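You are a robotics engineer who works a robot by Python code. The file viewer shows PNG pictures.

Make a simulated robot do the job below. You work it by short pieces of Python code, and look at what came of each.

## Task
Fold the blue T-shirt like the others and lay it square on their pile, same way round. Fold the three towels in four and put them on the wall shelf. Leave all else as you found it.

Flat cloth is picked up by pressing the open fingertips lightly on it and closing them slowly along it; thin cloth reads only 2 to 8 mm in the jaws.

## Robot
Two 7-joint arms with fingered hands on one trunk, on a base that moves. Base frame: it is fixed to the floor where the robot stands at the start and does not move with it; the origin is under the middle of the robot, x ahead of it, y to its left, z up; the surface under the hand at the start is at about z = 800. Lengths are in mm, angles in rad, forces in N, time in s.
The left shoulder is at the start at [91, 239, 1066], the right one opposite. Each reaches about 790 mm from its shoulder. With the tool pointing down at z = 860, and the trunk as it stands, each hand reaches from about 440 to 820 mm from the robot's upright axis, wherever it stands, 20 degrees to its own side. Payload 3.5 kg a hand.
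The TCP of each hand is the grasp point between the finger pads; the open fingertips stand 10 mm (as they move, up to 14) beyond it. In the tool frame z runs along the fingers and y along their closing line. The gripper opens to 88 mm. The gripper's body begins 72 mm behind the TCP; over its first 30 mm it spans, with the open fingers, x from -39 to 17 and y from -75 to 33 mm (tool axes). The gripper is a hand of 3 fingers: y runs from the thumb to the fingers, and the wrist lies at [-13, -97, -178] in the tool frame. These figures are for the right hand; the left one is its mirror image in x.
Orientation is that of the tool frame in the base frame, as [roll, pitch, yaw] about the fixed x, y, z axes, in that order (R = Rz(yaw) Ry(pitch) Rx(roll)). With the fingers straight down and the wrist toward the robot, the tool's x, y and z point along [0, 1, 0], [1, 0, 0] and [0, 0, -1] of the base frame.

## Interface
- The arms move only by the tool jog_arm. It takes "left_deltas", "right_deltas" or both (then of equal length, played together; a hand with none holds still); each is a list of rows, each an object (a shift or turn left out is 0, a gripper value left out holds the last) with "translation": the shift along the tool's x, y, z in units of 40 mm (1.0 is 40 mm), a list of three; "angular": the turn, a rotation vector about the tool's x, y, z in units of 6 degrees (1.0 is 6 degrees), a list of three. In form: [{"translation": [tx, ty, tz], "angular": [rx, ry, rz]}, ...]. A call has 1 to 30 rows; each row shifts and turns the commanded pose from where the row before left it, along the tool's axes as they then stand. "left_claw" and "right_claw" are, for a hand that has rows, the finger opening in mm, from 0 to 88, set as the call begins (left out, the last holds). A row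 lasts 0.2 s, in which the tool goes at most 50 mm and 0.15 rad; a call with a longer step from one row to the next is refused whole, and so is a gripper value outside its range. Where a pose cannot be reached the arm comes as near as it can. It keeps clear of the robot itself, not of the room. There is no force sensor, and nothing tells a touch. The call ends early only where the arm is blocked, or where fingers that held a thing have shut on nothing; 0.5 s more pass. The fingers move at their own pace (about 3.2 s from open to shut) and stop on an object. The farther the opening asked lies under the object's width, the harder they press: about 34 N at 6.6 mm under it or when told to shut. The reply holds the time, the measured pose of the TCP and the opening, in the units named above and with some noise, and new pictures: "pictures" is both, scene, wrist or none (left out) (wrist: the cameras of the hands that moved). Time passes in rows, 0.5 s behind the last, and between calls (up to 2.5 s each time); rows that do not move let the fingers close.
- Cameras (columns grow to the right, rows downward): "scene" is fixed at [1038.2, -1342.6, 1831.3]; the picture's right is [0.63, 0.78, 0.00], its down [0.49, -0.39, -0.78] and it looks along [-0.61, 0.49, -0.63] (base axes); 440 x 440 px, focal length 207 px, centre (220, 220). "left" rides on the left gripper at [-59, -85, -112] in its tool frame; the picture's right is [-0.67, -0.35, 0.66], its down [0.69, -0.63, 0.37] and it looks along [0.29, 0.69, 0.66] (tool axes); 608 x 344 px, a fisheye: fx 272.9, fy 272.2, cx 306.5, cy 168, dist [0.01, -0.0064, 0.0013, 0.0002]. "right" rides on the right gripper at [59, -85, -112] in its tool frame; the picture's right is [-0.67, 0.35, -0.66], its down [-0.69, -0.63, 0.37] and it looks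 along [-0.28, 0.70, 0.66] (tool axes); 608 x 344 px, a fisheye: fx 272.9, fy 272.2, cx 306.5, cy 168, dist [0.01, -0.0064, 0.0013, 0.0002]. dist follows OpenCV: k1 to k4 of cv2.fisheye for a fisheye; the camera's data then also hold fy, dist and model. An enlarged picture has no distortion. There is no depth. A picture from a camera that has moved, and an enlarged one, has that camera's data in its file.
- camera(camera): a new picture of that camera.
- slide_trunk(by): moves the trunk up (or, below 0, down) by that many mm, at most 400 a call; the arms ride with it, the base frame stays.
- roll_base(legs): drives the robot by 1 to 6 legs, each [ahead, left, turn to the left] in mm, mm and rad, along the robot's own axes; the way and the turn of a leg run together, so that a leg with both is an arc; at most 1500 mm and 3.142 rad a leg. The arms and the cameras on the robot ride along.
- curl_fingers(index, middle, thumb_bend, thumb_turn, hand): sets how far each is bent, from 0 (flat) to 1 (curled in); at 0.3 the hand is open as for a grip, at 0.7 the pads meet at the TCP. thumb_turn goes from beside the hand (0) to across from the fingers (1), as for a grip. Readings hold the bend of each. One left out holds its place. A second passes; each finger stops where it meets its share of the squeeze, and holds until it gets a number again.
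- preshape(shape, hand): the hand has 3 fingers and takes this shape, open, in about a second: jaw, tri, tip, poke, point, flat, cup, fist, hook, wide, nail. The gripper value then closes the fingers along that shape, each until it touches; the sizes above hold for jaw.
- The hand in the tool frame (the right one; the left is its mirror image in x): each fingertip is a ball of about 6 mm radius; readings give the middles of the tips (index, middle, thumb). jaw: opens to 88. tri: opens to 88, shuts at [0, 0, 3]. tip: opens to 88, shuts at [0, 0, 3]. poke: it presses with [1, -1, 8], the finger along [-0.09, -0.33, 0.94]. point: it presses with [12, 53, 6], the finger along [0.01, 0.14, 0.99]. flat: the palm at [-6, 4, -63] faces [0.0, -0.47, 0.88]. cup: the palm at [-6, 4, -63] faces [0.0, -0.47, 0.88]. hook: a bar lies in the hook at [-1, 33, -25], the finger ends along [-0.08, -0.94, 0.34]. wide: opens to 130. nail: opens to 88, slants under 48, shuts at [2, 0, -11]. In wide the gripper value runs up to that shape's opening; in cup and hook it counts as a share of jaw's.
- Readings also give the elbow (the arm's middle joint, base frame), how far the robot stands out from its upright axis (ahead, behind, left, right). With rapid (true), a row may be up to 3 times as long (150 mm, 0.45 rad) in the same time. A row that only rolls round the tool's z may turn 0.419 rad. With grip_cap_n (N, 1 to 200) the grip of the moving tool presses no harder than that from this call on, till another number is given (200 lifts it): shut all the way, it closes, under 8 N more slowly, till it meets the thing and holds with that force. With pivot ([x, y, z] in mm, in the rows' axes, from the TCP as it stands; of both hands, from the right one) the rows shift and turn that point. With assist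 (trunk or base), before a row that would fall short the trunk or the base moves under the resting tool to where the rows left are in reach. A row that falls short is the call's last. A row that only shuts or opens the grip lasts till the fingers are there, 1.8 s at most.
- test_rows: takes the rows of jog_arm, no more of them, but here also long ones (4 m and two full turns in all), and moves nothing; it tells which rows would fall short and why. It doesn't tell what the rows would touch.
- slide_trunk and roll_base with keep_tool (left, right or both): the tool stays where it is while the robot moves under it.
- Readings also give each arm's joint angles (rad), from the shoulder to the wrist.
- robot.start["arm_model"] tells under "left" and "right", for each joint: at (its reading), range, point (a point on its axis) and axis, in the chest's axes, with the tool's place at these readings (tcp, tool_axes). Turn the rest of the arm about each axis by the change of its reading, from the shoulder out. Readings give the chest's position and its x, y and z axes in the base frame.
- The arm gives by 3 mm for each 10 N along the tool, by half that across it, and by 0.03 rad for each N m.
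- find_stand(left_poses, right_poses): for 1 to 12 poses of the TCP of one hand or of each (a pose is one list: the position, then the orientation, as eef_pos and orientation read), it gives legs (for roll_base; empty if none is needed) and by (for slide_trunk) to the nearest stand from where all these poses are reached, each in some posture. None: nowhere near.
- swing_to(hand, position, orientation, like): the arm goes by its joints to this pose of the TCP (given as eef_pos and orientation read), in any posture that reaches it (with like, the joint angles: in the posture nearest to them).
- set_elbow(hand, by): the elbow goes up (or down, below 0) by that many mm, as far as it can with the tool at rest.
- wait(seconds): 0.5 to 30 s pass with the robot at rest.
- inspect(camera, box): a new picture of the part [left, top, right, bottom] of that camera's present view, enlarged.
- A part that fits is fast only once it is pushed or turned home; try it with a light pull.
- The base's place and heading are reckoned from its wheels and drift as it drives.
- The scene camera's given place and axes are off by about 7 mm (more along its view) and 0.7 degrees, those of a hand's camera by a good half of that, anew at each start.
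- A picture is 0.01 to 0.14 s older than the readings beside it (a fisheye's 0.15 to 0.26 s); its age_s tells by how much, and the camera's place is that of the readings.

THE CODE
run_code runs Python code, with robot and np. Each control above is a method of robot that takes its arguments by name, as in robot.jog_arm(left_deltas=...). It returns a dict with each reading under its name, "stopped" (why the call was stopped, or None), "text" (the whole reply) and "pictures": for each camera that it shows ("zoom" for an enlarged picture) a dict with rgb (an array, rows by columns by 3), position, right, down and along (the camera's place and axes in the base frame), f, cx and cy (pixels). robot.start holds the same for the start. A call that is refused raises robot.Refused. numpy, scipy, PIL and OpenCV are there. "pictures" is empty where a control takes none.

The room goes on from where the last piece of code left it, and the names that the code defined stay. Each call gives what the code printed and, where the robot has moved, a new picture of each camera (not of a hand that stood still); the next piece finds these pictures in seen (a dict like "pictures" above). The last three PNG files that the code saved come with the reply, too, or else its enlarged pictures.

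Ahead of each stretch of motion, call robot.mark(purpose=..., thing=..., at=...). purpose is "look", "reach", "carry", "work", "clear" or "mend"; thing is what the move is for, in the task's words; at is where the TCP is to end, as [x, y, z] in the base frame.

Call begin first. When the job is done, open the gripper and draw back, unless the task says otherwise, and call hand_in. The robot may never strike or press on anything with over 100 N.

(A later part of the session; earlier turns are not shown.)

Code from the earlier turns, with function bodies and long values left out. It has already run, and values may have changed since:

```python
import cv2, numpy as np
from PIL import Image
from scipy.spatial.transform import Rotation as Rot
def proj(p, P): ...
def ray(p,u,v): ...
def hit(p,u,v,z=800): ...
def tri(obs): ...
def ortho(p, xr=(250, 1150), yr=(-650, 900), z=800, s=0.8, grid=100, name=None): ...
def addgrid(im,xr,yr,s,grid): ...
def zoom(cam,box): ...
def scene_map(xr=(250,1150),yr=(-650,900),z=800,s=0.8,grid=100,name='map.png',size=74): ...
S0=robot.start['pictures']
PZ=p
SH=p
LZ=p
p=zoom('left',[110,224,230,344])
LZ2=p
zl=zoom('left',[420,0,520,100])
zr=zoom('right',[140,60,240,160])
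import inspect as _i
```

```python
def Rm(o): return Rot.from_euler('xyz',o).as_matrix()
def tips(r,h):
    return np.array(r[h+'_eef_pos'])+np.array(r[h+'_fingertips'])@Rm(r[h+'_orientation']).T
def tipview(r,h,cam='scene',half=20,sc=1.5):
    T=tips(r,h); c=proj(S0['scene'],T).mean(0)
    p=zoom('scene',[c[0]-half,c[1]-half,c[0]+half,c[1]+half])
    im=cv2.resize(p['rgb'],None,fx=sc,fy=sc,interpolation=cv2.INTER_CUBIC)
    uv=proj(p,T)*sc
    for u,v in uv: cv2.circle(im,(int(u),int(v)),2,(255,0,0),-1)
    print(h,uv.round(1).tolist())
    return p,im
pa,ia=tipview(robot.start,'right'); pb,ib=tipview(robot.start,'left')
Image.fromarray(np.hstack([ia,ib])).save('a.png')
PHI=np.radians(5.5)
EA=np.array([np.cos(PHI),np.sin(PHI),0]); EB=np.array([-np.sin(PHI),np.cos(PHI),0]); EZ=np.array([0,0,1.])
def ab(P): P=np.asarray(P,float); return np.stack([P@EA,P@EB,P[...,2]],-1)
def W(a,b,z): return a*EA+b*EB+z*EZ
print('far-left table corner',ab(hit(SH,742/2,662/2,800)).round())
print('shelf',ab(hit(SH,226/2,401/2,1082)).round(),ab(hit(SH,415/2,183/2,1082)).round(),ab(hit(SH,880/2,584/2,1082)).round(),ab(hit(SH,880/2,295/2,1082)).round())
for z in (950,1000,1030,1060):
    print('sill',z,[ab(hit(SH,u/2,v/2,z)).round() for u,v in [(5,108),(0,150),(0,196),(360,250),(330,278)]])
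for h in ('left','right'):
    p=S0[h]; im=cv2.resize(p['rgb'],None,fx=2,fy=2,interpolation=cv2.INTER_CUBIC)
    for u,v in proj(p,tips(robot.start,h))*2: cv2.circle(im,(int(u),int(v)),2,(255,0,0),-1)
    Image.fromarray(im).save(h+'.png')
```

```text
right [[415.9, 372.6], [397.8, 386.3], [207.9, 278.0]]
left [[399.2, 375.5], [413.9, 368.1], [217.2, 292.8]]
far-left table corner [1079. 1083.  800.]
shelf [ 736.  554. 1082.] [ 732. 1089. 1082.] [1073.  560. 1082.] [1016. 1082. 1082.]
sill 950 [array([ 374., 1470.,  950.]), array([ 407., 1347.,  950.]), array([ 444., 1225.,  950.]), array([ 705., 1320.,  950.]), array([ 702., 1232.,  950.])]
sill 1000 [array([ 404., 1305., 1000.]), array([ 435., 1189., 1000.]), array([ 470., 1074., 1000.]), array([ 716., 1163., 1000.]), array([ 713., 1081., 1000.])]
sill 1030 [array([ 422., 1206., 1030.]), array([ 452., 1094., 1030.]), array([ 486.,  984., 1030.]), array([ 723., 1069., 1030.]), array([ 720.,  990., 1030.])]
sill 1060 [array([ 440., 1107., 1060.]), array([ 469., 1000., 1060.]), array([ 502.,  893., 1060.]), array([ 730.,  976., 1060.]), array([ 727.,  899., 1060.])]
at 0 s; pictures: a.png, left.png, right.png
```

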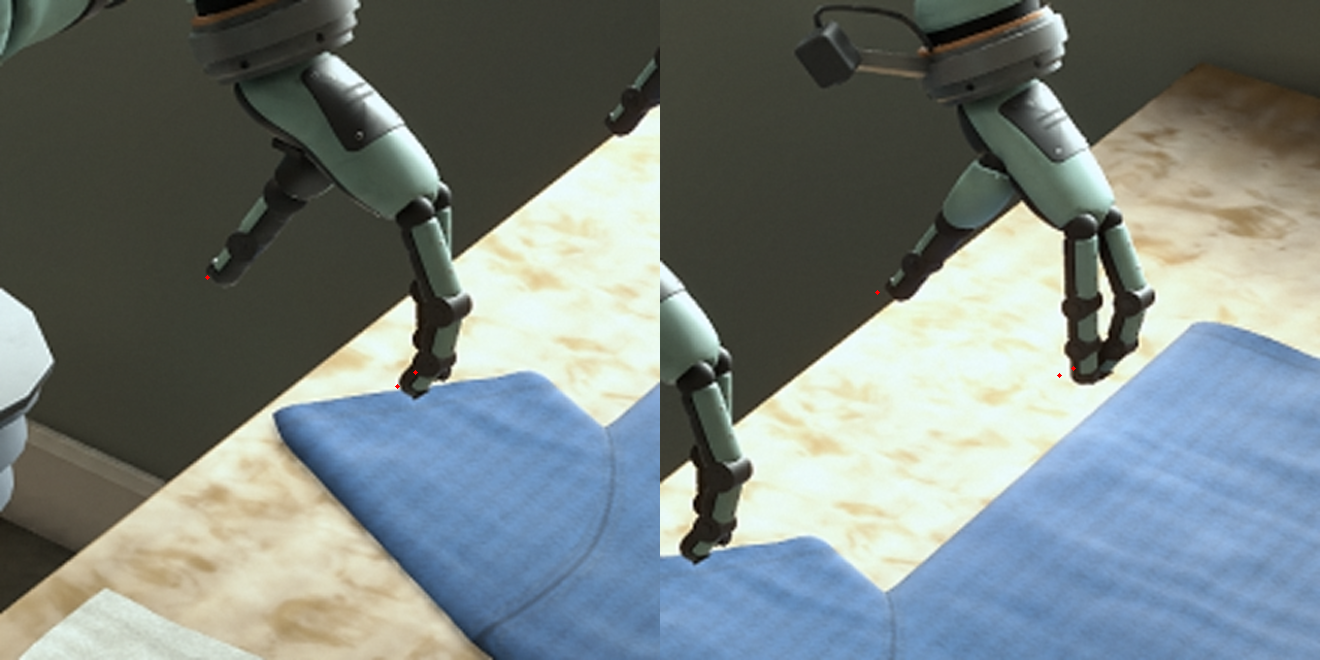

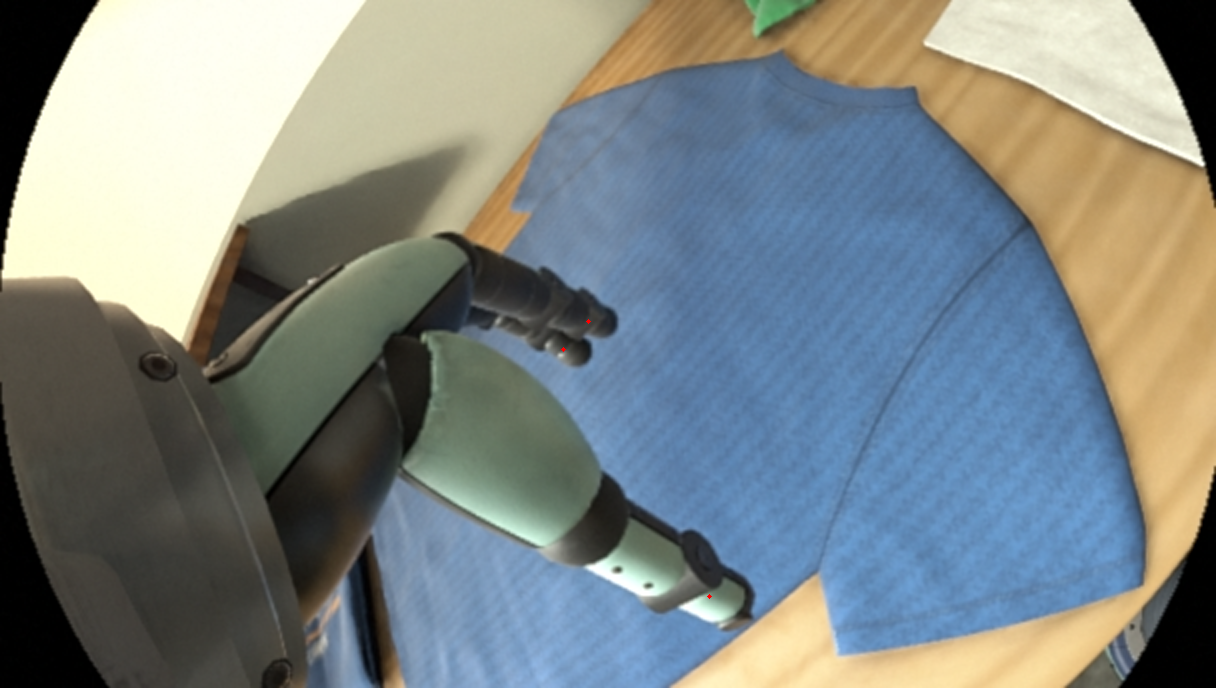

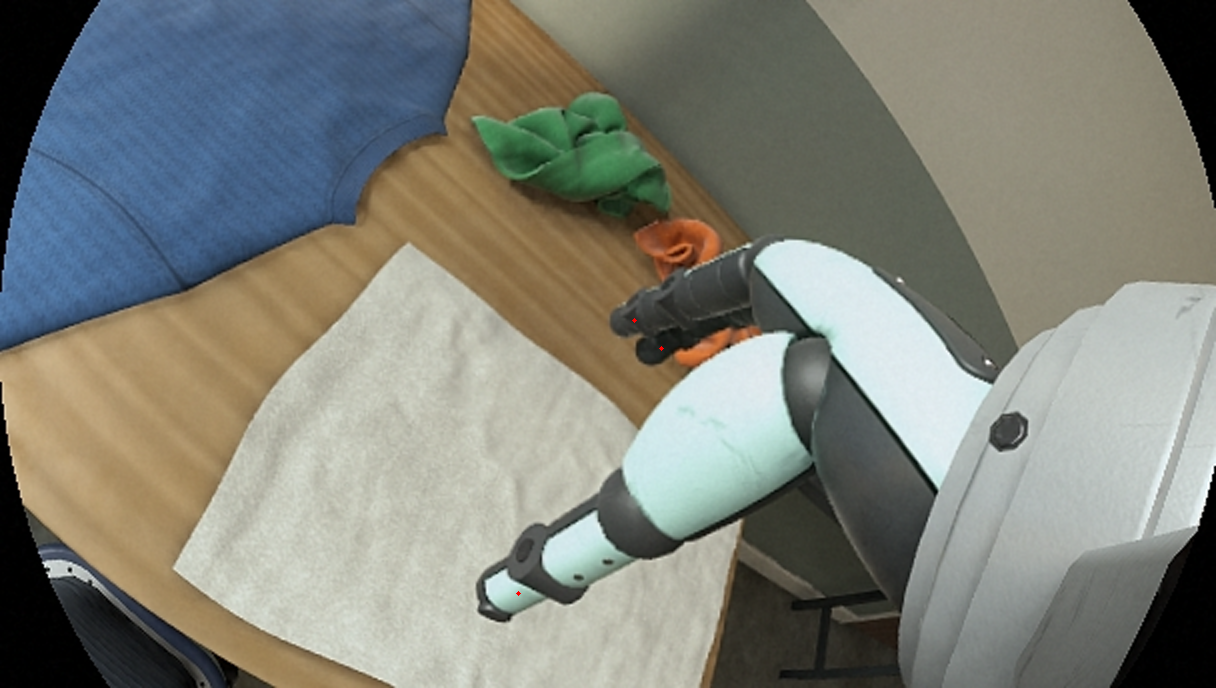

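```python
from scipy.optimize import least_squares
def o2w(c,r,z=800): return np.array([1150-r/0.8,900-c/0.8,z])
F=[((670,434),(676,435),(681,437),803),((658,311),(661,313),(665,316),803),((697,416),(708,414),(713,418),806),((634,546),(641,547),(646,548),803),((601,207),(603,211),(607,214),803),((716,659),(733,654),None,806),((449,596),None,(465,600),803),((434,641),None,(454,638),803),((553,692),None,(570,695),803),((502,81),None,(500,88),803),((391,158),None,(403,162),803),((414,195),None,(421,207),803)]
CAL={c:np.zeros(6) for c in ('scene','left','right')}
def corr(p,d):
    q=dict(p); M=np.stack([p['right'],p['down'],p['along']],1)
    q['position']=np.asarray(p['position'])+M@d[:3]; M2=M@Rot.from_rotvec(d[3:]).as_matrix()
    q['right'],q['down'],q['along']=M2.T; return q
OBS=[]
for i,f in enumerate(F):
    for c,uv in zip(('scene','right','left'),f[:3]):
        if uv: OBS.append((c,S0[c],i,proj(S0[c],o2w(*uv)),0.3 if c=='scene' else 0.8))
TIPOBS=[(pa,tips(robot.start,'right')[1]+[0,0,-3],np.array([414,384])/1.5),(pa,tips(robot.start,'right')[2]+[0,0,-3],np.array([224,273])/1.5),(pb,tips(robot.start,'left')[0]+[0,0,-3],np.array([1084-660,370])/1.5),(pb,tips(robot.start,'left')[2]+[0,0,-3],np.array([901-660,287])/1.5)]
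def res(x):
    cal={c:x[6*i:6*i+6] for i,c in enumerate(('scene','left','right'))}; dz=x[18]; P=x[19:].reshape(-1,3); r=[]
    for c,p,i,uv,s in OBS: r+=list((proj(corr(p,cal[c]),P[i])-uv)/s)
    for p,T,uv in TIPOBS: r+=list((proj(corr(p,cal['scene']),T)-uv)/3.)
    r+=list(cal['scene']/[6,6,10,.01,.01,.01])+list(cal['left']/[2.5,2.5,2.5,.006,.006,.006])+list(cal['right']/[2.5,2.5,2.5,.006,.006,.006])
    r+=list((P[:,2]-dz-np.array([f[3] for f in F]))/1.5)+[dz/4]
    return np.array(r)
x0=np.r_[np.zeros(19),np.array([o2w(*f[0],f[3]) for f in F]).ravel()]
sol=least_squares(res,x0,loss='soft_l1',x_scale='jac'); x=sol.x
for i,c in enumerate(('scene','left','right')): CAL[c]=x[6*i:6*i+6]; print(c,CAL[c].round(4))
print('dz',x[18],'rms',np.sqrt(np.mean(sol.fun**2)))
print(ab(x[19:].reshape(-1,3)).round())
def pic(cam):
    return corr(robot.camera(camera=cam)['pictures'][cam],CAL[cam])
def zoom(cam,box):
    return corr(robot.inspect(camera=cam,box=[int(b) for b in box])['pictures']['zoom'],CAL[cam])
# maps in table axes (a: depth, b: along the table, to the left)
def ortho(p,xr=(250,1150),yr=(-650,900),z=803,s=0.8,grid=100,name=None):
    Wd=int((yr[1]-yr[0])*s); H=int((xr[1]-xr[0])*s)
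    ys=yr[1]-(np.arange(Wd)+.5)/s; xs=xr[1]-(np.arange(H)+.5)/s
    X,Y=np.meshgrid(xs,ys,indexing='ij')
    uv=proj(p,X[...,None]*EA+Y[...,None]*EB+z*EZ).astype(np.float32)
    im=cv2.remap(np.ascontiguousarray(p['rgb']),uv[...,0]-.5,uv[...,1]-.5,cv2.INTER_CUBIC)
    if grid: im=addgrid(im,xr,yr,s,grid)
    if name: Image.fromarray(im).save(name)
    return im
def smap(xr=(200,1100),yr=(-100,1100),z=803,s=1.0,grid=100,name='map.png',size=74,cam='scene',full=None):
    sc=full or corr(S0['scene'],CAL['scene']); Hh,Ww=sc['rgb'].shape[:2]
    cs=proj(sc,np.array([W(x,y,z) for x in np.linspace(*xr,7) for y in np.linspace(*yr,7)]))
    u0,v0=np.maximum(np.floor(cs.min(0)),0); u1,v1=np.minimum(np.ceil(cs.max(0)),[Ww,Hh])
    nu=max(1,int(np.ceil((u1-u0)/(size-8)))); nv=max(1,int(np.ceil((v1-v0)/(size-8))))
    out=ortho(sc,xr,yr,z,s,0)*(cam!='scene')
    for i in range(nu):
        for j in range(nv):
            a=min(u0+i*(size-8),Ww-size); b=min(v0+j*(size-8),Hh-size)
            try: p=zoom(cam,[a,b,a+size,b+size])
            except robot.Refused: continue
            im=ortho(p,xr,yr,z,s,0)
            q=dict(p); q['rgb']=np.full_like(p['rgb'],255); m=ortho(q,xr,yr,z,s,0)[...,0]>=254
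            m=cv2.erode(m.astype(np.uint8),np.ones((3,3)))>0
            out[m]=im[m]
    if grid: out=addgrid(out,xr,yr,s,grid)
    if name: Image.fromarray(out).save(name)
    return out
smap();
```

```text
scene [ 2.5390e+00 -2.5738e+00  4.4501e+00 -8.0000e-03 -4.1000e-03 -9.3000e-03]
left [-1.6878e+00 -7.1000e-03  1.0301e+00  1.2000e-03 -2.2000e-03 -1.1000e-03]
right [ 5.7360e-01  1.1879e+00  6.6860e-01 -1.1000e-03  2.8000e-03 -3.0000e-04]
dz -1.2768491863896625 rms 0.4619591862839431
[[ 607.   -7.  802.]
 [ 760.   -3.  801.]
 [ 627.  -48.  804.]
 [ 473.   50.  802.]
 [ 895.   57.  801.]
 [ 330.  -50.  805.]
 [ 431.  280.  802.]
 [ 384.  298.  802.]
 [ 301.  161.  802.]
 [1062.  174.  801.]
 [ 979.  306.  803.]
 [ 930.  289.  801.]]
at 0 s; pictures: map.png
```

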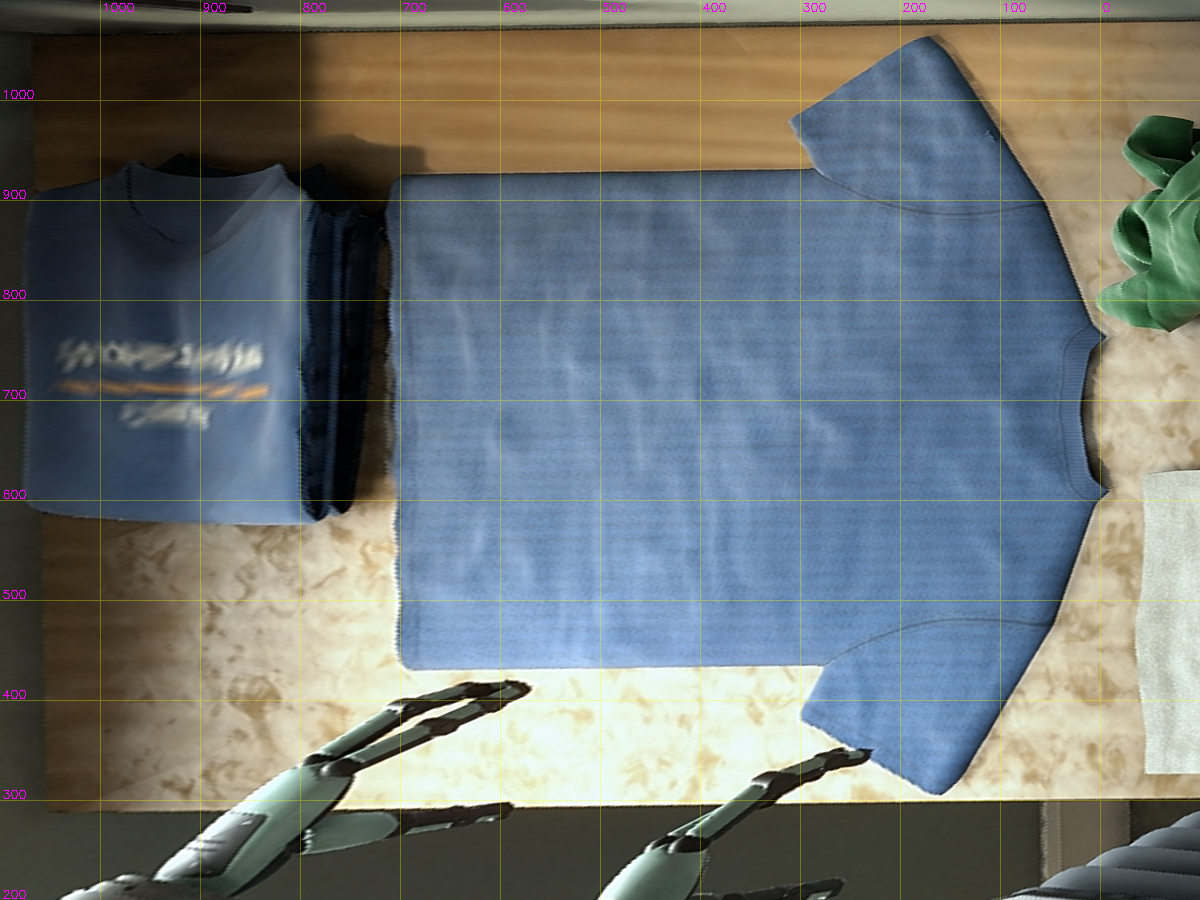

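```python
PHI=np.radians(6.1)
EA=np.array([np.cos(PHI),np.sin(PHI),0]); EB=np.array([-np.sin(PHI),np.cos(PHI),0])
print(ab(x[19:].reshape(-1,3)).round())
PZc=corr(PZ,CAL['scene']); LZ2c=corr(LZ2,CAL['left']); SHc=corr(SH,CAL['scene'])
for o in ([(PZc,108/2.5,402/2.5),(LZ2c,808/2,945/2)],[(PZc,108/2.5,425/2.5),(LZ2c,843/2,962/2)],[(PZc,412/2.5,460/2.5),(LZ2c,732/2,580/2)]):
    X,e=tri(o); print(ab(X).round(),e)
print('shelf',ab(hit(SHc,226/2,401/2,1082)).round(),ab(hit(SHc,415/2,183/2,1082)).round(),ab(hit(SHc,880/2,584/2,1082)).round(),ab(hit(SHc,742/2,662/2,800)).round())
R0=np.array([[0,1,0],[1,0,0],[0,0,-1.]]).T
def ORI(yaw=0,tilt=0,side=0):
    return Rot.from_euler('z',PHI+np.radians(yaw)).as_matrix()@R0@Rot.from_euler('x',-np.radians(tilt)).as_matrix()@Rot.from_euler('y',np.radians(side)).as_matrix()
def POSE(a,b,z,yaw=0,tilt=0,side=0): return (W(a,b,z),ORI(yaw,tilt,side))
def P6(P): return [float(v) for v in P[0]]+[float(v) for v in Rot.from_matrix(P[1]).as_euler('xyz')]
ST={'r':robot.start}
def cur(h): r=ST['r']; return (np.array(r[h+'_eef_pos'],float),Rm(r[h+'_orientation']))
def show(r=None):
    r=r or ST['r']
    for h in ('left','right'):
        R=Rm(r[h+'_orientation'])
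        print(h,'tcp',ab(r[h+'_eef_pos']).round(1),'zdir',ab(R[:,2]).round(2),'ydir',ab(R[:,1]).round(2),'w',r[h+'_grip_width'],'elbow',ab(r[h+'_elbow']).round(),'q',np.round(r[h+'_joint angles'],2).tolist())
    x_,y_,t_=r['robot x, y, heading']
    print('base',ab([x_,y_,0])[:2].round(),round(np.degrees(t_-PHI),1),'chest',ab(r['chest position']).round(),'bow',round(np.degrees(np.arcsin(-r['chest axes'][0][2])),1),'trunk',r['trunk travel left (down, up)'],'t',r['clock'],'stopped',r['stopped'])
show()
def fs(l=None,r=None):
    k={}
    if l: k['left_poses']=[P6(p) for p in l]
    if r: k['right_poses']=[P6(p) for p in r]
    o=robot.find_stand(**k); return o
o=fs([POSE(450,680,810),POSE(300,680,830),POSE(490,680,815)],[POSE(345,200,810),POSE(195,200,830),POSE(590,200,815)]); print(o['text'] if o else o); print(o.keys())
o=fs([POSE(905,680,810),POSE(730,680,815)],[POSE(1020,200,810),POSE(610,200,815)]); print(o['text'])
o=fs([POSE(900,930,850,0,30)],[POSE(900,750,850,0,30)]); print(o['text'])
```

```text
[[ 607.  -13.  802.]
 [ 760.  -11.  801.]
 [ 626.  -55.  804.]
 [ 474.   45.  802.]
 [ 896.   48.  801.]
 [ 329.  -54.  805.]
 [ 434.  276.  802.]
 [ 387.  294.  802.]
 [ 302.  158.  802.]
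 [1064.  163.  801.]
 [ 983.  295.  803.]
 [ 933.  279.  801.]]
[593. 731. 823.] [0.5693162502168825, 0.5693162502167133]
[595. 750. 803.] [0.3714834828004314, 0.3714834828000557]
[723. 758. 834.] [0.31094973520722063, 0.3109497352071585]
shelf [ 730.  530. 1082.] [ 727. 1056. 1082.] [1065.  544. 1082.] [1074. 1064.  800.]
left tcp [446.5 242.8 983.7] zdir [ 0. -0. -1.] ydir [ 0.99 -0.11  0.  ] w 87.8 elbow [ 175.  492. 1202.] q [0.59, 2.03, -0.1, 2.45, 1.8, -1.22, 1.45]
right tcp [ 422.7 -136.1 1047.3] zdir [-0.  0. -1.] ydir [ 0.99 -0.11 -0.  ] w 87.6 elbow [ 282. -423. 1219.] q [2.11, 1.13, -1.24, 2.28, -2.31, 1.93, -2.14]
base [-0.  2.] -6.0 chest [  44.   -4. 1073.] bow 13.7 trunk [-155.0, 299.0] t 0.0 stopped None
legs: [[0.0, 375.0, 0.0], [0.0, 0.0, 0.262]]
by: 200.0
dict_keys(['stopped', 'text', 'legs', 'by', 'pictures'])
legs: None
by: None
legs: [[150.0, 600.0, 0.0], [0.0, 0.0, 0.262]]
by: 0.0
at 0 s; pictures: scene
```

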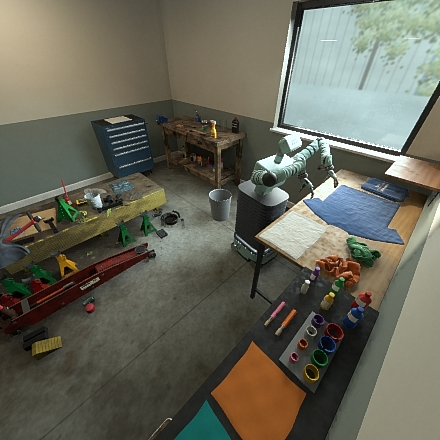

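```python
AM=robot.start['arm_model']
def fk(h,q):
    m=AM[h]; R=np.eye(3); t=np.zeros(3); pts=[]; axs=[]
    for i in range(7):
        p=np.array(m['point'][i]); a=np.array(m['axis'][i]); a=a/np.linalg.norm(a)
        pts.append(R@p+t); axs.append(R@a)
        Ri=Rot.from_rotvec(a*(q[i]-m['at'][i])).as_matrix()
        t=t+R@(p-Ri@p); R=R@Ri
    return R@np.array(m['tcp'])+t, R@np.array(m['tool_axes']).T, np.array(pts), np.array(axs)
def chest(r=None):
    r=r or ST['r']; return np.array(r['chest position'],float),np.array(r['chest axes']).T
def mkchest(a,b,head,z=1073,bow=13.7):
    Rz=Rot.from_euler('z',PHI+np.radians(head)).as_matrix()
    return W(a,b,z)+Rz@[186*np.sin(np.radians(bow)),0,0], Rz@Rot.from_euler('y',np.radians(bow)).as_matrix()
def ik(h,P,C,q0,elb=None,it=60):
    cp,cR=C; pt=cR.T@(P[0]-cp); Rt=cR.T@P[1]; q=np.array(q0,float); lo,hi=np.array(AM[h]['range']).T; lo=lo+.03; hi=hi-.03
    for k in range(it):
        p,R,pts,ax=fk(h,q)
        e=np.r_[(pt-p)/300,Rot.from_matrix(Rt@R.T).as_rotvec()]
        J=np.vstack([np.cross(ax,p-pts).T/300,ax.T])
        if np.linalg.norm(e)<2e-3: break
        free=np.ones(7,bool)
        for _ in range(3):
            Jf=J*free; dq=Jf.T@np.linalg.solve(Jf@Jf.T+2e-3*np.eye(6),e)
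            bad=((q<=lo)&(dq<0))|((q>=hi)&(dq>0))
            if not bad.any(): break
            free&=~bad
        q=np.clip(q+dq*min(1,.4/(np.abs(dq).max()+1e-9)),lo,hi)
    return q,np.linalg.norm(e[:3])*300,np.linalg.norm(e[3:]),ab(cp+cR@pts[3])
def rows_between(P0,Ps):
    rows=[]; p,R=P0
    for (p1,R1) in Ps:
        rows.append({'translation':[float(v) for v in R.T@(p1-p)/40],'angular':[float(v) for v in Rot.from_matrix(R.T@R1).as_rotvec()/np.radians(6)]}); p,R=p1,R1
    return rows
def test(l=None,r=None,**k):
    if l: k['left_deltas']=rows_between(cur('left'),l)
    if r: k['right_deltas']=rows_between(cur('right'),r)
    o=robot.test_rows(**k); print(o['text']); return o
for a in (800,850,900,950,1000):
    print(a); o=test(r=[POSE(a,-240,812)])
for a in (400,300,250,200):
    print(a); o=test(r=[POSE(a,-240,812)])
print(o)
for h in ('left','right'):
    p,R,pts,ax=fk(h,AM[h]['at']); print(np.linalg.norm(pts[3]-pts[1]),np.linalg.norm(pts[5]-pts[3]))
```

```text
800
right hand would fall short: row 1 (row 1: joint 7 at its end (1 is at the shoulder); short by 53.0 mm and 0.017 rad; the last pose is in reach with the trunk moved by -100.0 mm; with assist the robot looks for a place from which the rows are in reach)
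right fingertips at the last pose, as now bent (base frame): [[868.0, -144.0, 812.0], [871.0, -158.0, 811.0], [771.0, -159.0, 813.0]]
850
right hand would fall short: row 1 (row 1: joint 7 at its end (1 is at the shoulder); short by 108.0 mm and 0.017 rad; no clear posture reaches the last pose from here; it does with the base 100.0 mm ahead and 0.0 to the left and the trunk moved by -150.0; with assist the robot looks for a place from which the rows are in reach)
right fingertips at the last pose, as now bent (base frame): [[918.0, -139.0, 812.0], [921.0, -152.0, 811.0], [820.0, -154.0, 813.0]]
900
right hand would fall short: row 1 (row 1: joint 7 at its end (1 is at the shoulder); short by 159.0 mm and 0.035 rad; no clear posture reaches the last pose from here; it does with the base 200.0 mm ahead and 0.0 to the left; with assist the robot looks for a place from which the rows are in reach)
right fingertips at the last pose, as now bent (base frame): [[968.0, -133.0, 812.0], [970.0, -147.0, 811.0], [870.0, -149.0, 813.0]]
950
right hand would fall short: row 1 (row 1: joint 7 at its end (1 is at the shoulder); short by 211.0 mm and 0.035 rad; no clear posture reaches the last pose from here; it does with the base 200.0 mm ahead and 0.0 to the left and the trunk moved by -150.0; with assist the robot looks for a place from which the rows are in reach)
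right fingertips at the last pose, as now bent (base frame): [[1018.0, -128.0, 812.0], [1020.0, -142.0, 811.0], [920.0, -143.0, 813.0]]
1000
right hand would fall short: row 1 (row 1: joint 7 at its end (1 is at the shoulder); short by 263.0 mm and 0.035 rad; no clear posture reaches the last pose from here; it does with the base 300.0 mm ahead and 0.0 to the left; with assist the robot looks for a place from which the rows are in reach)
right fingertips at the last pose, as now bent (base frame): [[1067.0, -123.0, 812.0], [1070.0, -136.0, 811.0], [969.0, -138.0, 813.0]]
400
right hand would fall short: row 1 (row 1: joint 4, 5 at its end (1 is at the shoulder); short by 27.0 mm and 0.017 rad; another posture of the arm reaches the last pose; with assist the robot looks for a place from which the rows are in reach)
right fingertips at the last pose, as now bent (base frame): [[471.0, -187.0, 811.0], [473.0, -200.0, 810.0], [373.0, -202.0, 812.0]]
300
right hand would fall short: row 1 (row 1: joint 4, 5 at its end (1 is at the shoulder); short by 201.0 mm and 0.07 rad; the last pose is in reach with the trunk moved by 100.0 mm; with assist the robot looks for a place from which the rows are in reach)
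right fingertips at the last pose, as now bent (base frame): [[371.0, -197.0, 811.0], [374.0, -211.0, 810.0], [273.0, -213.0, 812.0]]
250
right hand would fall short: row 1 (row 1: joint 4, 5 at its end (1 is at the shoulder); short by 234.0 mm and 0.07 rad; the last pose is in reach with the trunk moved by 100.0 mm; with assist the robot looks for a place from which the rows are in reach)
right fingertips at the last pose, as now bent (base frame): [[322.0, -203.0, 811.0], [324.0, -216.0, 810.0], [224.0, -218.0, 812.0]]
200
right hand would fall short: row 1 (row 1: joint 4 at its end (1 is at the shoulder); short by 274.0 mm and 0.087 rad; the last pose is in reach with the trunk moved by 150.0 mm; with assist the robot looks for a place from which the rows are in reach)
right fingertips at the last pose, as now bent (base frame): [[272.0, -208.0, 811.0], [274.0, -222.0, 810.0], [174.0, -223.0, 812.0]]
{'stopped': None, 'text': 'right hand would fall short: row 1 (row 1: joint 4 at its end (1 is at the shoulder); short by 274.0 mm and 0.087 rad; the last pose is in reach with the trunk moved by 150.0 mm; with assist the robot looks for a place from which the rows are in reach)\nright fingertips at the last pose, as now bent (base frame): [[272.0, -208.0, 811.0], [274.0, -222.0, 810.0], [174.0, -223.0, 812.0]]', 'right hand would fall short': 'row 1 (row 1: joint 4 at its end (1 is at the shoulder); short by 274.0 mm and 0.087 rad; the last pose is in reach with the trunk moved by 150.0 mm; with assist the robot looks for a place from which the rows are in reach)', 'right fingertips at the last pose, as now bent (base frame)': [[272.0, -208.0, 811.0], [274.0, -222.0, 810.0], [174.0, -223.0, 812.0]], 'pictures': {}}
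302.5000330578494 287.28686012416233
302.5373034850413 287.29336922386494
at 0 s; pictures: scene
```

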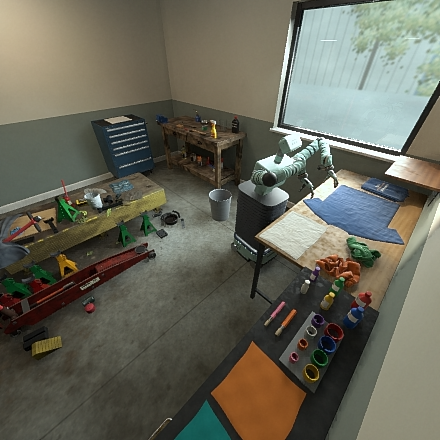

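```python
p=zoom('scene',[226,160,300,234]); COL=p
im=cv2.resize(p['rgb'],None,fx=2,fy=2,interpolation=cv2.INTER_CUBIC)
Image.fromarray(im).save('a.png')
p=zoom('scene',[226,215,300,289]); COL2=p
im=cv2.resize(p['rgb'],None,fx=2,fy=2,interpolation=cv2.INTER_CUBIC)
Image.fromarray(np.clip(im*1.8,0,255).astype(np.uint8)).save('b.png')
rng=np.random.default_rng(0)
def iks(h,P,C,n=40):
    lo,hi=np.array(AM[h]['range']).T; out=[]
    for _ in range(n):
        q,e,ea,el=ik(h,P,C,rng.uniform(lo,hi),it=80)
        if e<2 and ea<.01: out.append((q,el))
    return out
C=chest()
import time; t0=time.time()
for a in (450,600,740):
    o=iks('right',POSE(a,-240,812),C,30)
    print(a)
    for q,el in sorted(o,key=lambda t:(np.sign(t[0][5]),t[1][2])): print('  ',q.round(2),el.round())
print(time.time()-t0)
```

```text
450
   [ 0.48  0.18 -0.04  2.27  0.99 -2.33  1.03] [ 159. -297.  782.]
   [ 0.48  0.2  -0.05  2.27  1.   -2.33  1.05] [ 159. -301.  783.]
   [ 0.51 -0.2   0.17  2.28  0.72 -2.33  0.62] [ 161. -189.  785.]
   [ 0.52  0.49 -0.21  2.28  1.12 -2.2   1.28] [ 166. -381.  814.]
   [ 2.16  1.13 -2.35  2.3   0.79 -0.96  2.28] [ 282. -433. 1202.]
   [ 0.52 -0.26  0.21  2.28  2.11  2.31  1.99] [ 163. -172.  790.]
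   [ 1.51  1.32 -1.55  2.31 -2.83  1.3  -1.97] [ 243. -497. 1094.]
   [ 1.51  1.32 -1.55  2.31 -2.83  1.3  -1.97] [ 243. -497. 1094.]
   [ 2.01  1.22 -2.16  2.3  -2.83  1.05 -1.56] [ 271. -457. 1174.]
600
   [ 0.86  0.02  0.17  1.65  0.62 -1.95  0.6 ] [ 262. -243.  834.]
   [ 0.87  0.    0.19  1.65  0.6  -1.95  0.58] [ 262. -237.  835.]
   [ 0.87 -0.03  0.23  1.66  0.57 -1.95  0.55] [ 262. -228.  835.]
   [ 0.87 -0.03  0.23  1.65  0.57 -1.95  0.54] [ 262. -228.  835.]
   [ 0.96 -0.25  0.49  1.66  0.32 -1.89  0.27] [ 266. -167.  852.]
   [ 0.86  0.37 -0.17  1.65  0.91 -1.87  0.93] [ 264. -336.  854.]
   [ 1.   -0.31  0.59  1.66  0.24 -1.85  0.18] [ 268. -148.  861.]
   [ 1.31  0.98 -1.12  1.68  1.21 -1.29  1.36] [ 294. -447. 1017.]
   [ 1.86  1.01 -1.92  1.68  1.21 -0.82  1.58] [ 319. -418. 1136.]
   [ 2.03  0.94 -2.17  1.67  1.18 -0.66  1.69] [ 327. -392. 1169.]
   [ 2.07  0.91 -2.25  1.67  1.16 -0.61  1.72] [ 330. -382. 1179.]
   [ 2.15  0.84 -2.37  1.67  1.12 -0.52  1.81] [ 334. -363. 1194.]
   [ 2.23  0.75 -2.54  1.66  1.01 -0.39  1.98] [ 338. -334. 1211.]
   [ 0.88 -0.06  0.26  1.65  2.41  1.94  2.38] [ 262. -219.  836.]
   [ 0.86  0.35 -0.15  1.65  2.83  1.88  2.85] [ 264. -331.  851.]
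   [ 0.86  0.35 -0.15  1.65  2.83  1.88  2.85] [ 264. -331.  851.]
   [ 1.   -0.31  0.58  1.66  2.21  1.86  2.15] [ 268. -151.  860.]
   [ 1.05 -0.37  0.69  1.67  2.17  1.82  2.09] [ 270. -132.  872.]
   [ 2.21  0.77 -2.5   1.66 -2.3   0.42 -1.43] [ 337. -341. 1207.]
   [ 2.23  0.75 -2.54  1.66 -2.32  0.39 -1.36] [ 338. -334. 1211.]
740
   [ 1.36  0.17  0.2   0.68  0.42 -1.32  0.38] [ 357. -253.  962.]
   [ 1.36  0.18  0.17  0.67  0.44 -1.32  0.39] [ 357. -255.  963.]
   [ 1.38  0.09  0.43  0.68  0.23 -1.32  0.29] [ 357. -236.  963.]
   [ 1.38  0.11  0.39  0.67  0.27 -1.32  0.3 ] [ 357. -239.  963.]
   [ 1.35  0.26 -0.09  0.67  0.65 -1.3   0.48] [ 357. -273.  967.]
   [ 1.36  0.3  -0.19  0.68  0.73 -1.29  0.52] [ 357. -280.  969.]
   [ 1.43  0.45 -0.7   0.68  1.1  -1.17  0.65] [ 361. -308.  994.]
   [ 1.76  0.56 -1.87  0.69  1.95 -0.73  0.68] [ 374. -308. 1073.]
   [1.37 0.13 0.31 0.67 2.73 1.32 2.73] [ 357. -245.  963.]
   [ 1.51 -0.05  1.04  0.68  2.2   1.23  2.5 ] [ 361. -198.  983.]
   [ 1.53  0.54 -1.12  0.69 -2.3   1.02 -2.97] [ 365. -319. 1022.]
   [ 1.53  0.54 -1.13  0.69 -2.29  1.02 -2.97] [ 365. -319. 1023.]
   [ 1.58  0.56 -1.28  0.68 -2.15  0.96 -2.93] [ 367. -320. 1033.]
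   [ 1.83  0.53 -2.09  0.69 -1.3   0.64 -2.86] [ 376. -298. 1086.]
   [ 1.89  0.48 -2.33  0.68 -0.98  0.56 -2.93] [ 378. -284. 1096.]
   [ 1.9   0.47 -2.36  0.68 -0.93  0.55 -2.94] [ 378. -282. 1097.]
0.9940395355224609
at 0 s; pictures: a.png, b.png
```

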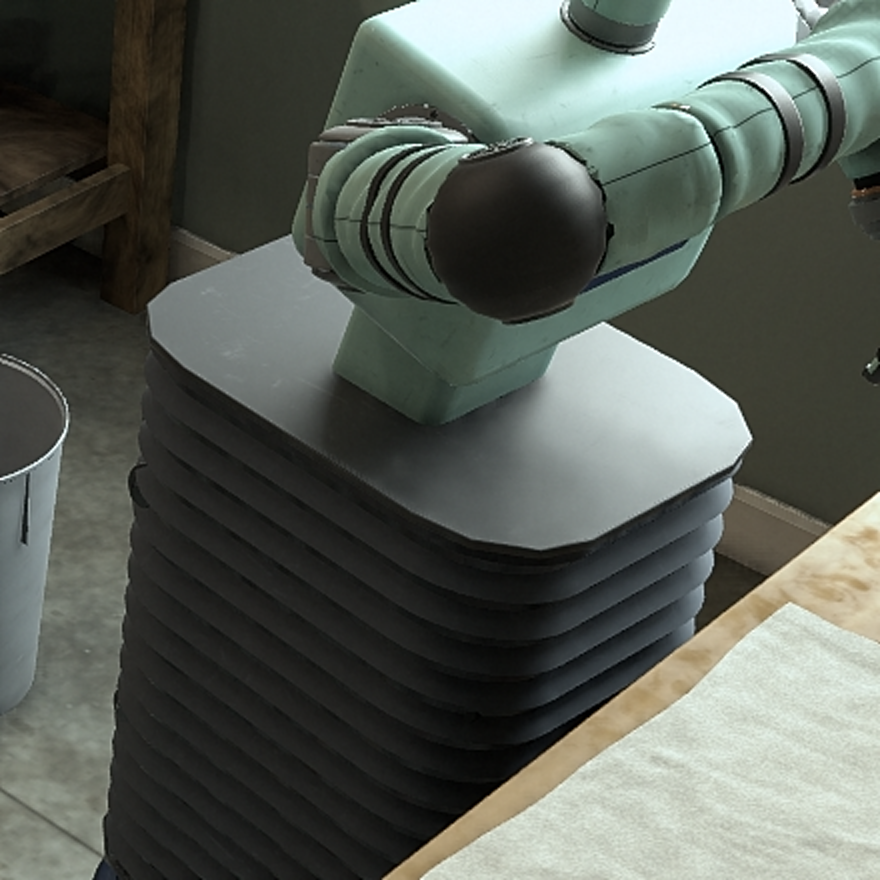

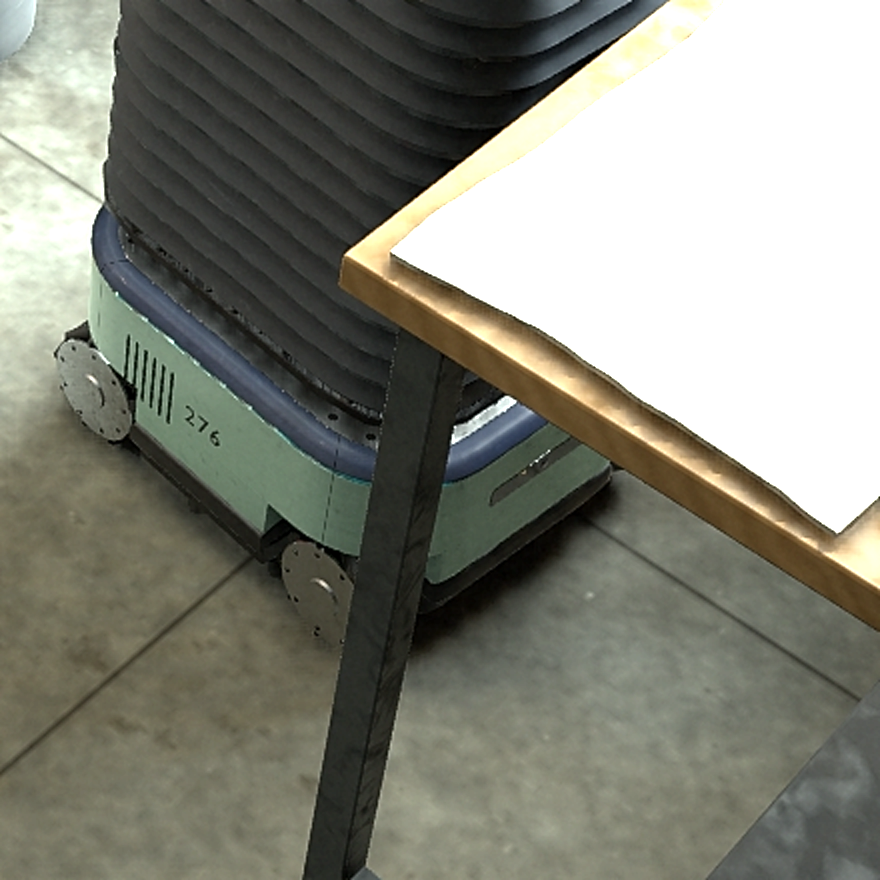

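```python
for z in (780,810,840,870):
    print(z,[hit(COL,u/2,v/2,z)[:2].round().tolist() for u,v in [(165,287),(147,307),(155,338),(185,368),(430,520),(475,540),(540,549),(590,535),(735,465),(751,438),(738,402),(690,368)]])
print('waist',[hit(COL,u/2,v/2,840)[:2].round().tolist() for u,v in [(333,372),(430,425),(545,377)]])
print('wheels',[hit(COL2,u/2,v/2,65)[:2].round().tolist() for u,v in [(95,390),(320,592)]])
print('table corner',ab(hit(COL2,344/2,256/2,800)).round(), [ab(hit(COL2,341/2,287/2,z)).round() for z in (760,770)], 'leg',ab(hit(COL2,350/2,880/2,0)).round())
```

```text
780 [[-289.0, -33.0], [-274.0, -68.0], [-232.0, -96.0], [-183.0, -109.0], [86.0, -111.0], [124.0, -104.0], [161.0, -75.0], [172.0, -32.0], [179.0, 129.0], [163.0, 169.0], [124.0, 204.0], [68.0, 215.0]]
810 [[-252.0, -71.0], [-236.0, -104.0], [-196.0, -132.0], [-148.0, -144.0], [113.0, -146.0], [150.0, -139.0], [186.0, -111.0], [197.0, -69.0], [204.0, 87.0], [188.0, 126.0], [150.0, 160.0], [96.0, 171.0]]
840 [[-214.0, -108.0], [-199.0, -140.0], [-160.0, -167.0], [-113.0, -179.0], [141.0, -181.0], [176.0, -174.0], [211.0, -147.0], [221.0, -106.0], [228.0, 45.0], [213.0, 83.0], [176.0, 116.0], [123.0, 126.0]]
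870 [[-176.0, -145.0], [-162.0, -177.0], [-124.0, -203.0], [-78.0, -214.0], [168.0, -216.0], [202.0, -209.0], [236.0, -183.0], [246.0, -144.0], [253.0, 3.0], [238.0, 40.0], [202.0, 72.0], [151.0, 82.0]]
waist [[-40.0, -94.0], [56.0, -90.0], [64.0, 29.0]]
wheels [[-150.0, -189.0], [158.0, -192.0]]
table corner [ 301. -512.  800.] [array([ 294., -499.,  760.]), array([ 300., -508.,  770.])] leg [ 315. -379.    0.]
at 0 s; pictures: none, as the robot has not moved
```

```python
from scipy.spatial.transform import Slerp
def lerp(P,Q,t):
    return (P[0]+(Q[0]-P[0])*t, P[1]@Rot.from_rotvec(Rot.from_matrix(P[1].T@Q[1]).as_rotvec()*t).as_matrix())
def dist(P,Q): return np.linalg.norm(P[0]-Q[0]), np.linalg.norm(Rot.from_matrix(P[1].T@Q[1]).as_rotvec())
def simpath(h,way,q0,verbose=True):
    # way: list of (pose,chest)
    q=np.array(q0,float); lo,hi=np.array(AM[h]['range']).T; worst=0; out=[]
    for i,(P,C) in enumerate(way):
        if i==0: seq=[(P,C)]
        else:
            P0,C0=way[i-1]; n=int(max(dist(P0,P)[0]/30,dist(P0,P)[1]/.12,dist(C0,C)[0]/30,dist(C0,C)[1]/.1))+1
            seq=[(lerp(P0,P,(k+1)/n),lerp(C0,C,(k+1)/n)) for k in range(n)]
        m=9; em=0
        for Pk,Ck in seq:
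            q,e,ea,el=ik(h,Pk,Ck,q); m=min(m,np.min(np.minimum(q-lo,hi-q))); em=max(em,e+ea*100)
        worst=max(worst,em); out.append((q.copy(),el,m,em))
        if verbose: print(' ',h,ab(P[0]).round(),'q',q.round(2),'elb',el.round(),'margin %.2f err %.1f'%(m,em))
    return out
C1=mkchest(-130,430,0,1173); C2=mkchest(70,430,0,1173)
wr=[(POSE(345,180,900),C1),(POSE(345,180,810),C1),(POSE(135,180,835),C1),(POSE(236,180,950),C1),(POSE(436,180,950),C2),(POSE(510,180,818,0,-20),C2)]
o=simpath('right',wr,[1.3,1.0,-1.1,2.0,1.2,-1.3,1.4])
for s in (30,-30): print(s,ab(ORI(-90,0,s)[:,2]).round(2))
C=C1
o=iks('left',POSE(450,665,900,-90,0,-25),C1,40)
for q,el in sorted(o,key=lambda t:(np.sign(t[0][5]),t[1][2])): print('  ',q.round(2),el.round())
sc=corr(S0['scene'],CAL['scene'])
print('bin',ab(hit(sc,220,216,0)).round(),ab(hit(sc,220,196,330)).round(),'bench legs',ab(hit(sc,218,189,0)).round(),ab(hit(sc,237,185,0)).round())
```

```text
right [345. 180. 900.] q [ 1.05  1.41 -1.09  2.29  1.05 -1.35  1.75] elb [ 110.  -75. 1148.] margin 0.22 err 0.0
  right [345. 180. 810.] q [ 0.89  1.26 -1.17  2.13  0.75 -1.24  1.76] elb [ 111.  -63. 1091.] margin 0.25 err 0.0
  right [135. 180. 835.] q [-0.44  0.13 -0.    2.48  0.59 -1.38  0.39] elb [-222.  154.  917.] margin 0.03 err 62.7
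  right [236. 180. 950.] q [ 0.38  0.73  0.    2.48  1.54 -2.38  1.56] elb [ 36.  -4. 945.] margin 0.03 err 75.6
  right [436. 180. 950.] q [ 0.38  0.73  0.    2.48  1.54 -2.38  1.56] elb [236.  -4. 945.] margin 0.03 err 52.8
  right [510. 180. 818.] q [ 0.39  0.42 -0.07  2.05  1.22 -2.32  1.2 ] elb [236.  79. 894.] margin 0.03 err 28.8
30 [ 0.5   0.   -0.87]
-30 [-0.5  -0.   -0.87]
   [ 1.33  0.43  0.2   0.46  1.98 -2.71 -0.23] [ 253.  720. 1077.]
   [ 1.33  0.43  0.2   0.46  1.98 -2.71 -0.23] [ 253.  720. 1077.]
   [ 1.33  0.43  0.21  0.45  1.98 -2.71 -0.24] [ 253.  720. 1078.]
   [ 1.33  0.46  0.04  0.45  2.08 -2.63 -0.28] [ 252.  726. 1079.]
   [ 1.37  0.6  -0.62  0.45  2.52 -2.33 -0.47] [ 253.  745. 1095.]
   [ 1.39  0.63 -0.82  0.46  2.66 -2.25 -0.53] [ 253.  749. 1101.]
   [ 1.4   0.64 -0.88  0.45  2.7  -2.23 -0.55] [ 253.  750. 1103.]
   [ 1.44  0.67 -1.07  0.46  2.83 -2.16 -0.6 ] [ 254.  752. 1110.]
   [ 1.44  0.67 -1.07  0.46  2.83 -2.16 -0.6 ] [ 254.  752. 1110.]
   [ 1.61  0.25  1.9   0.47  0.02 -2.6  -0.73] [ 269.  675. 1116.]
   [ 1.72  0.34  2.54  0.45 -0.84 -2.3  -0.97] [ 272.  685. 1139.]
   [ 1.66  0.66 -2.13  0.46 -2.61 -1.97 -0.9 ] [ 264.  739. 1145.]
   [ 1.69  0.63 -2.36  0.45 -2.39 -1.97 -0.96] [ 267.  732. 1150.]
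   [ 1.71  0.62 -2.41  0.46 -2.35 -1.97 -0.97] [ 267.  731. 1152.]
   [ 1.34  0.55 -0.38  0.45 -2.65  2.43  0.88] [ 252.  739. 1088.]
   [ 1.35  0.58 -0.49  0.45 -2.5   2.38  0.92] [ 252.  742. 1091.]
   [1.56 0.24 1.67 0.47 1.17 2.73 0.22] [ 267.  675. 1106.]
   [1.57 0.24 1.68 0.46 1.17 2.72 0.23] [ 267.  676. 1107.]
   [ 1.43  0.66 -1.03  0.46 -1.86  2.17  1.03] [ 254.  753. 1108.]
   [1.58 0.25 1.74 0.46 1.13 2.68 0.25] [ 267.  676. 1109.]
   [ 1.48  0.68 -1.27  0.46 -1.6   2.11  1.04] [ 256.  752. 1117.]
   [1.64 0.26 2.01 0.47 0.96 2.55 0.32] [ 270.  675. 1121.]
   [1.67 0.29 2.22 0.45 0.83 2.44 0.39] [ 271.  679. 1128.]
   [1.68 0.3  2.28 0.45 0.79 2.41 0.41] [ 271.  680. 1130.]
   [ 1.6   0.69 -1.85  0.47 -1.02  1.99  1.  ] [ 261.  747. 1138.]
   [ 1.63  0.68 -1.98  0.46 -0.9   1.98  0.97] [ 263.  744. 1142.]
   [ 1.67  0.65 -2.2   0.46 -0.69  1.97  0.93] [ 265.  738. 1147.]
bin [-762.  182.    0.] [-771.  187.  330.] bench legs [-1315.   673.     0.] [-1182.  1006.     0.]
at 0 s; pictures: none, as the robot has not moved
```

```python
def best(h,way,n=40,top=6,zmin=880):
    o=iks(h,way[0][0],way[0][1],n); R=[]
    for q,el in o:
        s=simpath(h,way,q,False)
        R.append((max(t[3] for t in s),min(t[2] for t in s),q,s))
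    R=[r for r in R if min(t[1][2] for t in r[3])>zmin]
    R.sort(key=lambda r:(r[0]>2,-r[1] if r[0]<=2 else r[0]))
    for e,m,q,s in R[:top]: print(h,'err %.1f m %.2f'%(e,m),q.round(2).tolist(),'->',s[-1][0].round(2).tolist(),'elb',s[0][1].round(),s[-1][1].round(),'b range',round(min(t[1][1] for t in s)),round(max(t[1][1] for t in s)),'zmin',round(min(t[1][2] for t in s)))
    return R
B=440
C1=mkchest(-90,B,0,1173); C2=mkchest(-300,B,0,1173); C3=mkchest(-70,B,0,1173)
wr=[(POSE(345,180,880),C1),(POSE(345,180,810),C1),(POSE(345,180,830),C1),(POSE(135,180,830),C2),(POSE(236,180,930),C2),(POSE(376,180,950),C2),(POSE(376,180,950),C3),(POSE(510,180,818,0,-20),C3)]
Rr=best('right',wr)
for yw in (-90,-75,90):
    sg=-np.sign(yw)
    wl=[(POSE(452,660,880,yw,0,25*sg),C1),(POSE(452,660,810,yw,0,25*sg),C1),(POSE(452,660,830,yw,0,25*sg),C1),(POSE(242,660,830,yw,0,25*sg),C2),(POSE(290,660,880,yw,0,20*sg),C2),(POSE(350,660,890,yw,0,20*sg),C2),(POSE(350,660,890,yw,0,20*sg),C3),(POSE(425,660,818,yw,0,-35*sg),C3)]
    print(yw); Rl=best('left',wl)
```

```text
right err 0.2 m 0.10 [0.3, 0.88, -0.23, 2.37, 1.05, -1.82, 1.35] -> [0.83, 0.66, -0.38, 1.44, 1.24, -1.82, 1.03] elb [ 53. -23. 967.] [216.  59. 981.] b range -34 65 zmin 946
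right err 0.0 m 0.09 [0.5, 1.26, -0.57, 2.38, 1.0, -1.53, 1.61] -> [0.97, 0.87, -0.74, 1.45, 1.39, -1.57, 1.1] elb [  90.  -72. 1067.] [ 231.   24. 1034.] b range -78 31 zmin 1026
right err 0.1 m 0.07 [1.67, 1.48, -1.99, 2.4, 0.72, -1.14, 2.11] -> [1.77, 0.98, -2.1, 1.46, 1.74, -0.72, 1.11] elb [ 168.  -51. 1227.] [ 294.   53. 1206.] b range -53 53 zmin 1181
right err 0.0 m 0.07 [0.97, 1.48, -1.15, 2.4, 0.9, -1.31, 1.84] -> [1.24, 1.02, -1.23, 1.46, 1.52, -1.25, 1.14] elb [ 128.  -76. 1153.] [ 255.   11. 1104.] b range -76 14 zmin 1104
right err 0.1 m 0.07 [1.62, 1.49, -1.93, 2.4, 0.74, -1.15, 2.08] -> [1.73, 1.0, -2.03, 1.46, 1.71, -0.76, 1.12] elb [ 165.  -53. 1222.] [ 291.   47. 1198.] b range -56 47 zmin 1176
right err 106.9 m 0.03 [-1.12, 2.43, 0.81, 2.27, 0.71, -0.96, 2.21] -> [-1.12, 2.54, 0.85, 1.73, 1.64, -0.57, 1.14] elb [ 167.  -15. 1265.] [ 212.    9. 1265.] b range -42 16 zmin 1261
-90
left err 0.3 m 0.30 [0.57, 0.58, -0.02, 1.79, -2.55, 1.75, 1.3] -> [1.01, 0.6, -0.49, 0.86, -2.38, 2.32, 1.19] elb [132. 824. 935.] [ 256.  790. 1007.] b range 787 854 zmin 915
left err 0.2 m 0.30 [0.58, 0.65, -0.08, 1.79, 1.68, -1.66, -0.77] -> [1.03, 0.65, -0.62, 0.86, 2.52, -2.23, -0.31] elb [132. 840. 946.] [ 259.  797. 1016.] b range 791 882 zmin 921
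left err 0.3 m 0.29 [0.6, 0.32, 0.2, 1.79, 1.62, -2.07, -0.74] -> [0.98, 0.54, -0.32, 0.86, 2.41, -2.47, -0.15] elb [137. 759. 908.] [253. 778. 995.] b range 732 793 zmin 890
left err 0.3 m 0.27 [0.91, 1.23, -0.87, 1.81, -1.72, 0.83, 1.77] -> [1.24, 0.8, -1.26, 0.87, -1.47, 1.87, 1.33] elb [ 162.  927. 1097.] [ 279.  814. 1070.] b range 814 964 zmin 1059
left err 0.6 m 0.26 [0.99, 1.27, -0.99, 1.81, -1.64, 0.75, 1.79] -> [1.27, 0.81, -1.34, 0.87, -1.39, 1.84, 1.33] elb [ 167.  928. 1114.] [ 282.  813. 1076.] b range 813 962 zmin 1074
left err 0.6 m 0.26 [1.09, 1.3, -1.12, 1.81, -1.56, 0.67, 1.79] -> [1.31, 0.81, -1.44, 0.87, -1.29, 1.8, 1.32] elb [ 173.  927. 1132.] [ 286.  812. 1084.] b range 812 960 zmin 1084
-75
left err 0.1 m 0.20 [0.54, 0.72, -0.17, 1.9, -2.55, 1.46, 1.8] -> [0.88, 0.69, -0.45, 1.05, -2.12, 2.03, 1.59] elb [122. 857. 953.] [227. 823. 995.] b range 813 892 zmin 929
left err 0.1 m 0.20 [0.62, 0.96, -0.41, 1.91, -2.34, 1.18, 2.05] -> [0.96, 0.8, -0.72, 1.05, -1.79, 1.84, 1.66] elb [ 132.  900. 1007.] [ 235.  841. 1022.] b range 841 942 zmin 977
left err 0.1 m 0.18 [0.79, 1.17, -0.72, 1.92, -2.17, 0.88, 2.27] -> [1.07, 0.89, -1.01, 1.06, -1.48, 1.67, 1.67] elb [ 150.  925. 1071.] [ 246.  850. 1052.] b range 850 965 zmin 1034
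left err 0.1 m 0.17 [0.53, 0.58, -0.06, 1.9, -2.69, 1.62, 1.66] -> [0.86, 0.62, -0.3, 1.05, -2.33, 2.16, 1.52] elb [119. 826. 930.] [223. 810. 981.] b range 791 857 zmin 908
left err 0.1 m 0.05 [1.99, -0.31, 2.35, 1.92, -0.1, -1.93, -2.23] -> [1.73, 0.13, 2.52, 1.05, -0.77, -2.16, -1.23] elb [ 260.  497. 1164.] [ 328.  634. 1123.] b range 483 634 zmin 1118
left err 0.1 m 0.03 [1.91, -0.37, 2.23, 1.92, 1.81, 2.02, -0.31] -> [1.65, 0.05, 2.3, 1.06, 0.93, 2.36, 0.29] elb [ 252.  491. 1140.] [ 320.  620. 1100.] b range 478 620 zmin 1100
90
left err 0.6 m 0.24 [1.99, 0.74, -2.19, 1.86, -2.44, 1.64, -0.28] -> [1.8, 0.43, -2.29, 1.04, -1.71, 1.96, -1.68] elb [ 300.  744. 1249.] [ 336.  676. 1164.] b range 676 751 zmin 1164
left err 0.6 m 0.06 [1.77, 0.85, -1.9, 1.86, -2.73, 1.94, -0.53] -> [1.7, 0.5, -2.04, 1.04, -2.03, 2.15, -1.73] elb [ 293.  787. 1200.] [ 333.  700. 1144.] b range 700 800 zmin 1144
left err 0.3 m 0.06 [2.18, 0.56, -2.47, 1.85, -2.16, 1.31, -0.08] -> [1.87, 0.35, -2.5, 1.03, -1.44, 1.82, -1.68] elb [ 298.  684. 1288.] [ 335.  649. 1177.] b range 649 684 zmin 1177
left err 0.6 m 0.05 [1.76, 0.85, -1.89, 1.87, -2.74, 1.95, -0.54] -> [1.69, 0.51, -2.03, 1.04, -2.04, 2.16, -1.74] elb [ 293.  789. 1198.] [ 333.  701. 1143.] b range 701 801 zmin 1143
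left err 0.3 m 0.03 [1.11, 0.79, -1.05, 1.86, 1.75, -2.81, -2.26] -> [1.4, 0.56, -1.42, 1.05, 2.59, -2.83, -2.85] elb [ 241.  822. 1043.] [ 312.  735. 1078.] b range 735 840 zmin 989
left err 0.4 m 0.03 [0.61, -0.22, 0.01, 1.83, -0.18, -2.18, 2.3] -> [1.08, -0.29, 0.65, 1.03, -0.08, -2.83, 2.33] elb [115. 595. 898.] [229. 560. 976.] b range 560 617 zmin 884
at 0 s; pictures: none, as the robot has not moved
```

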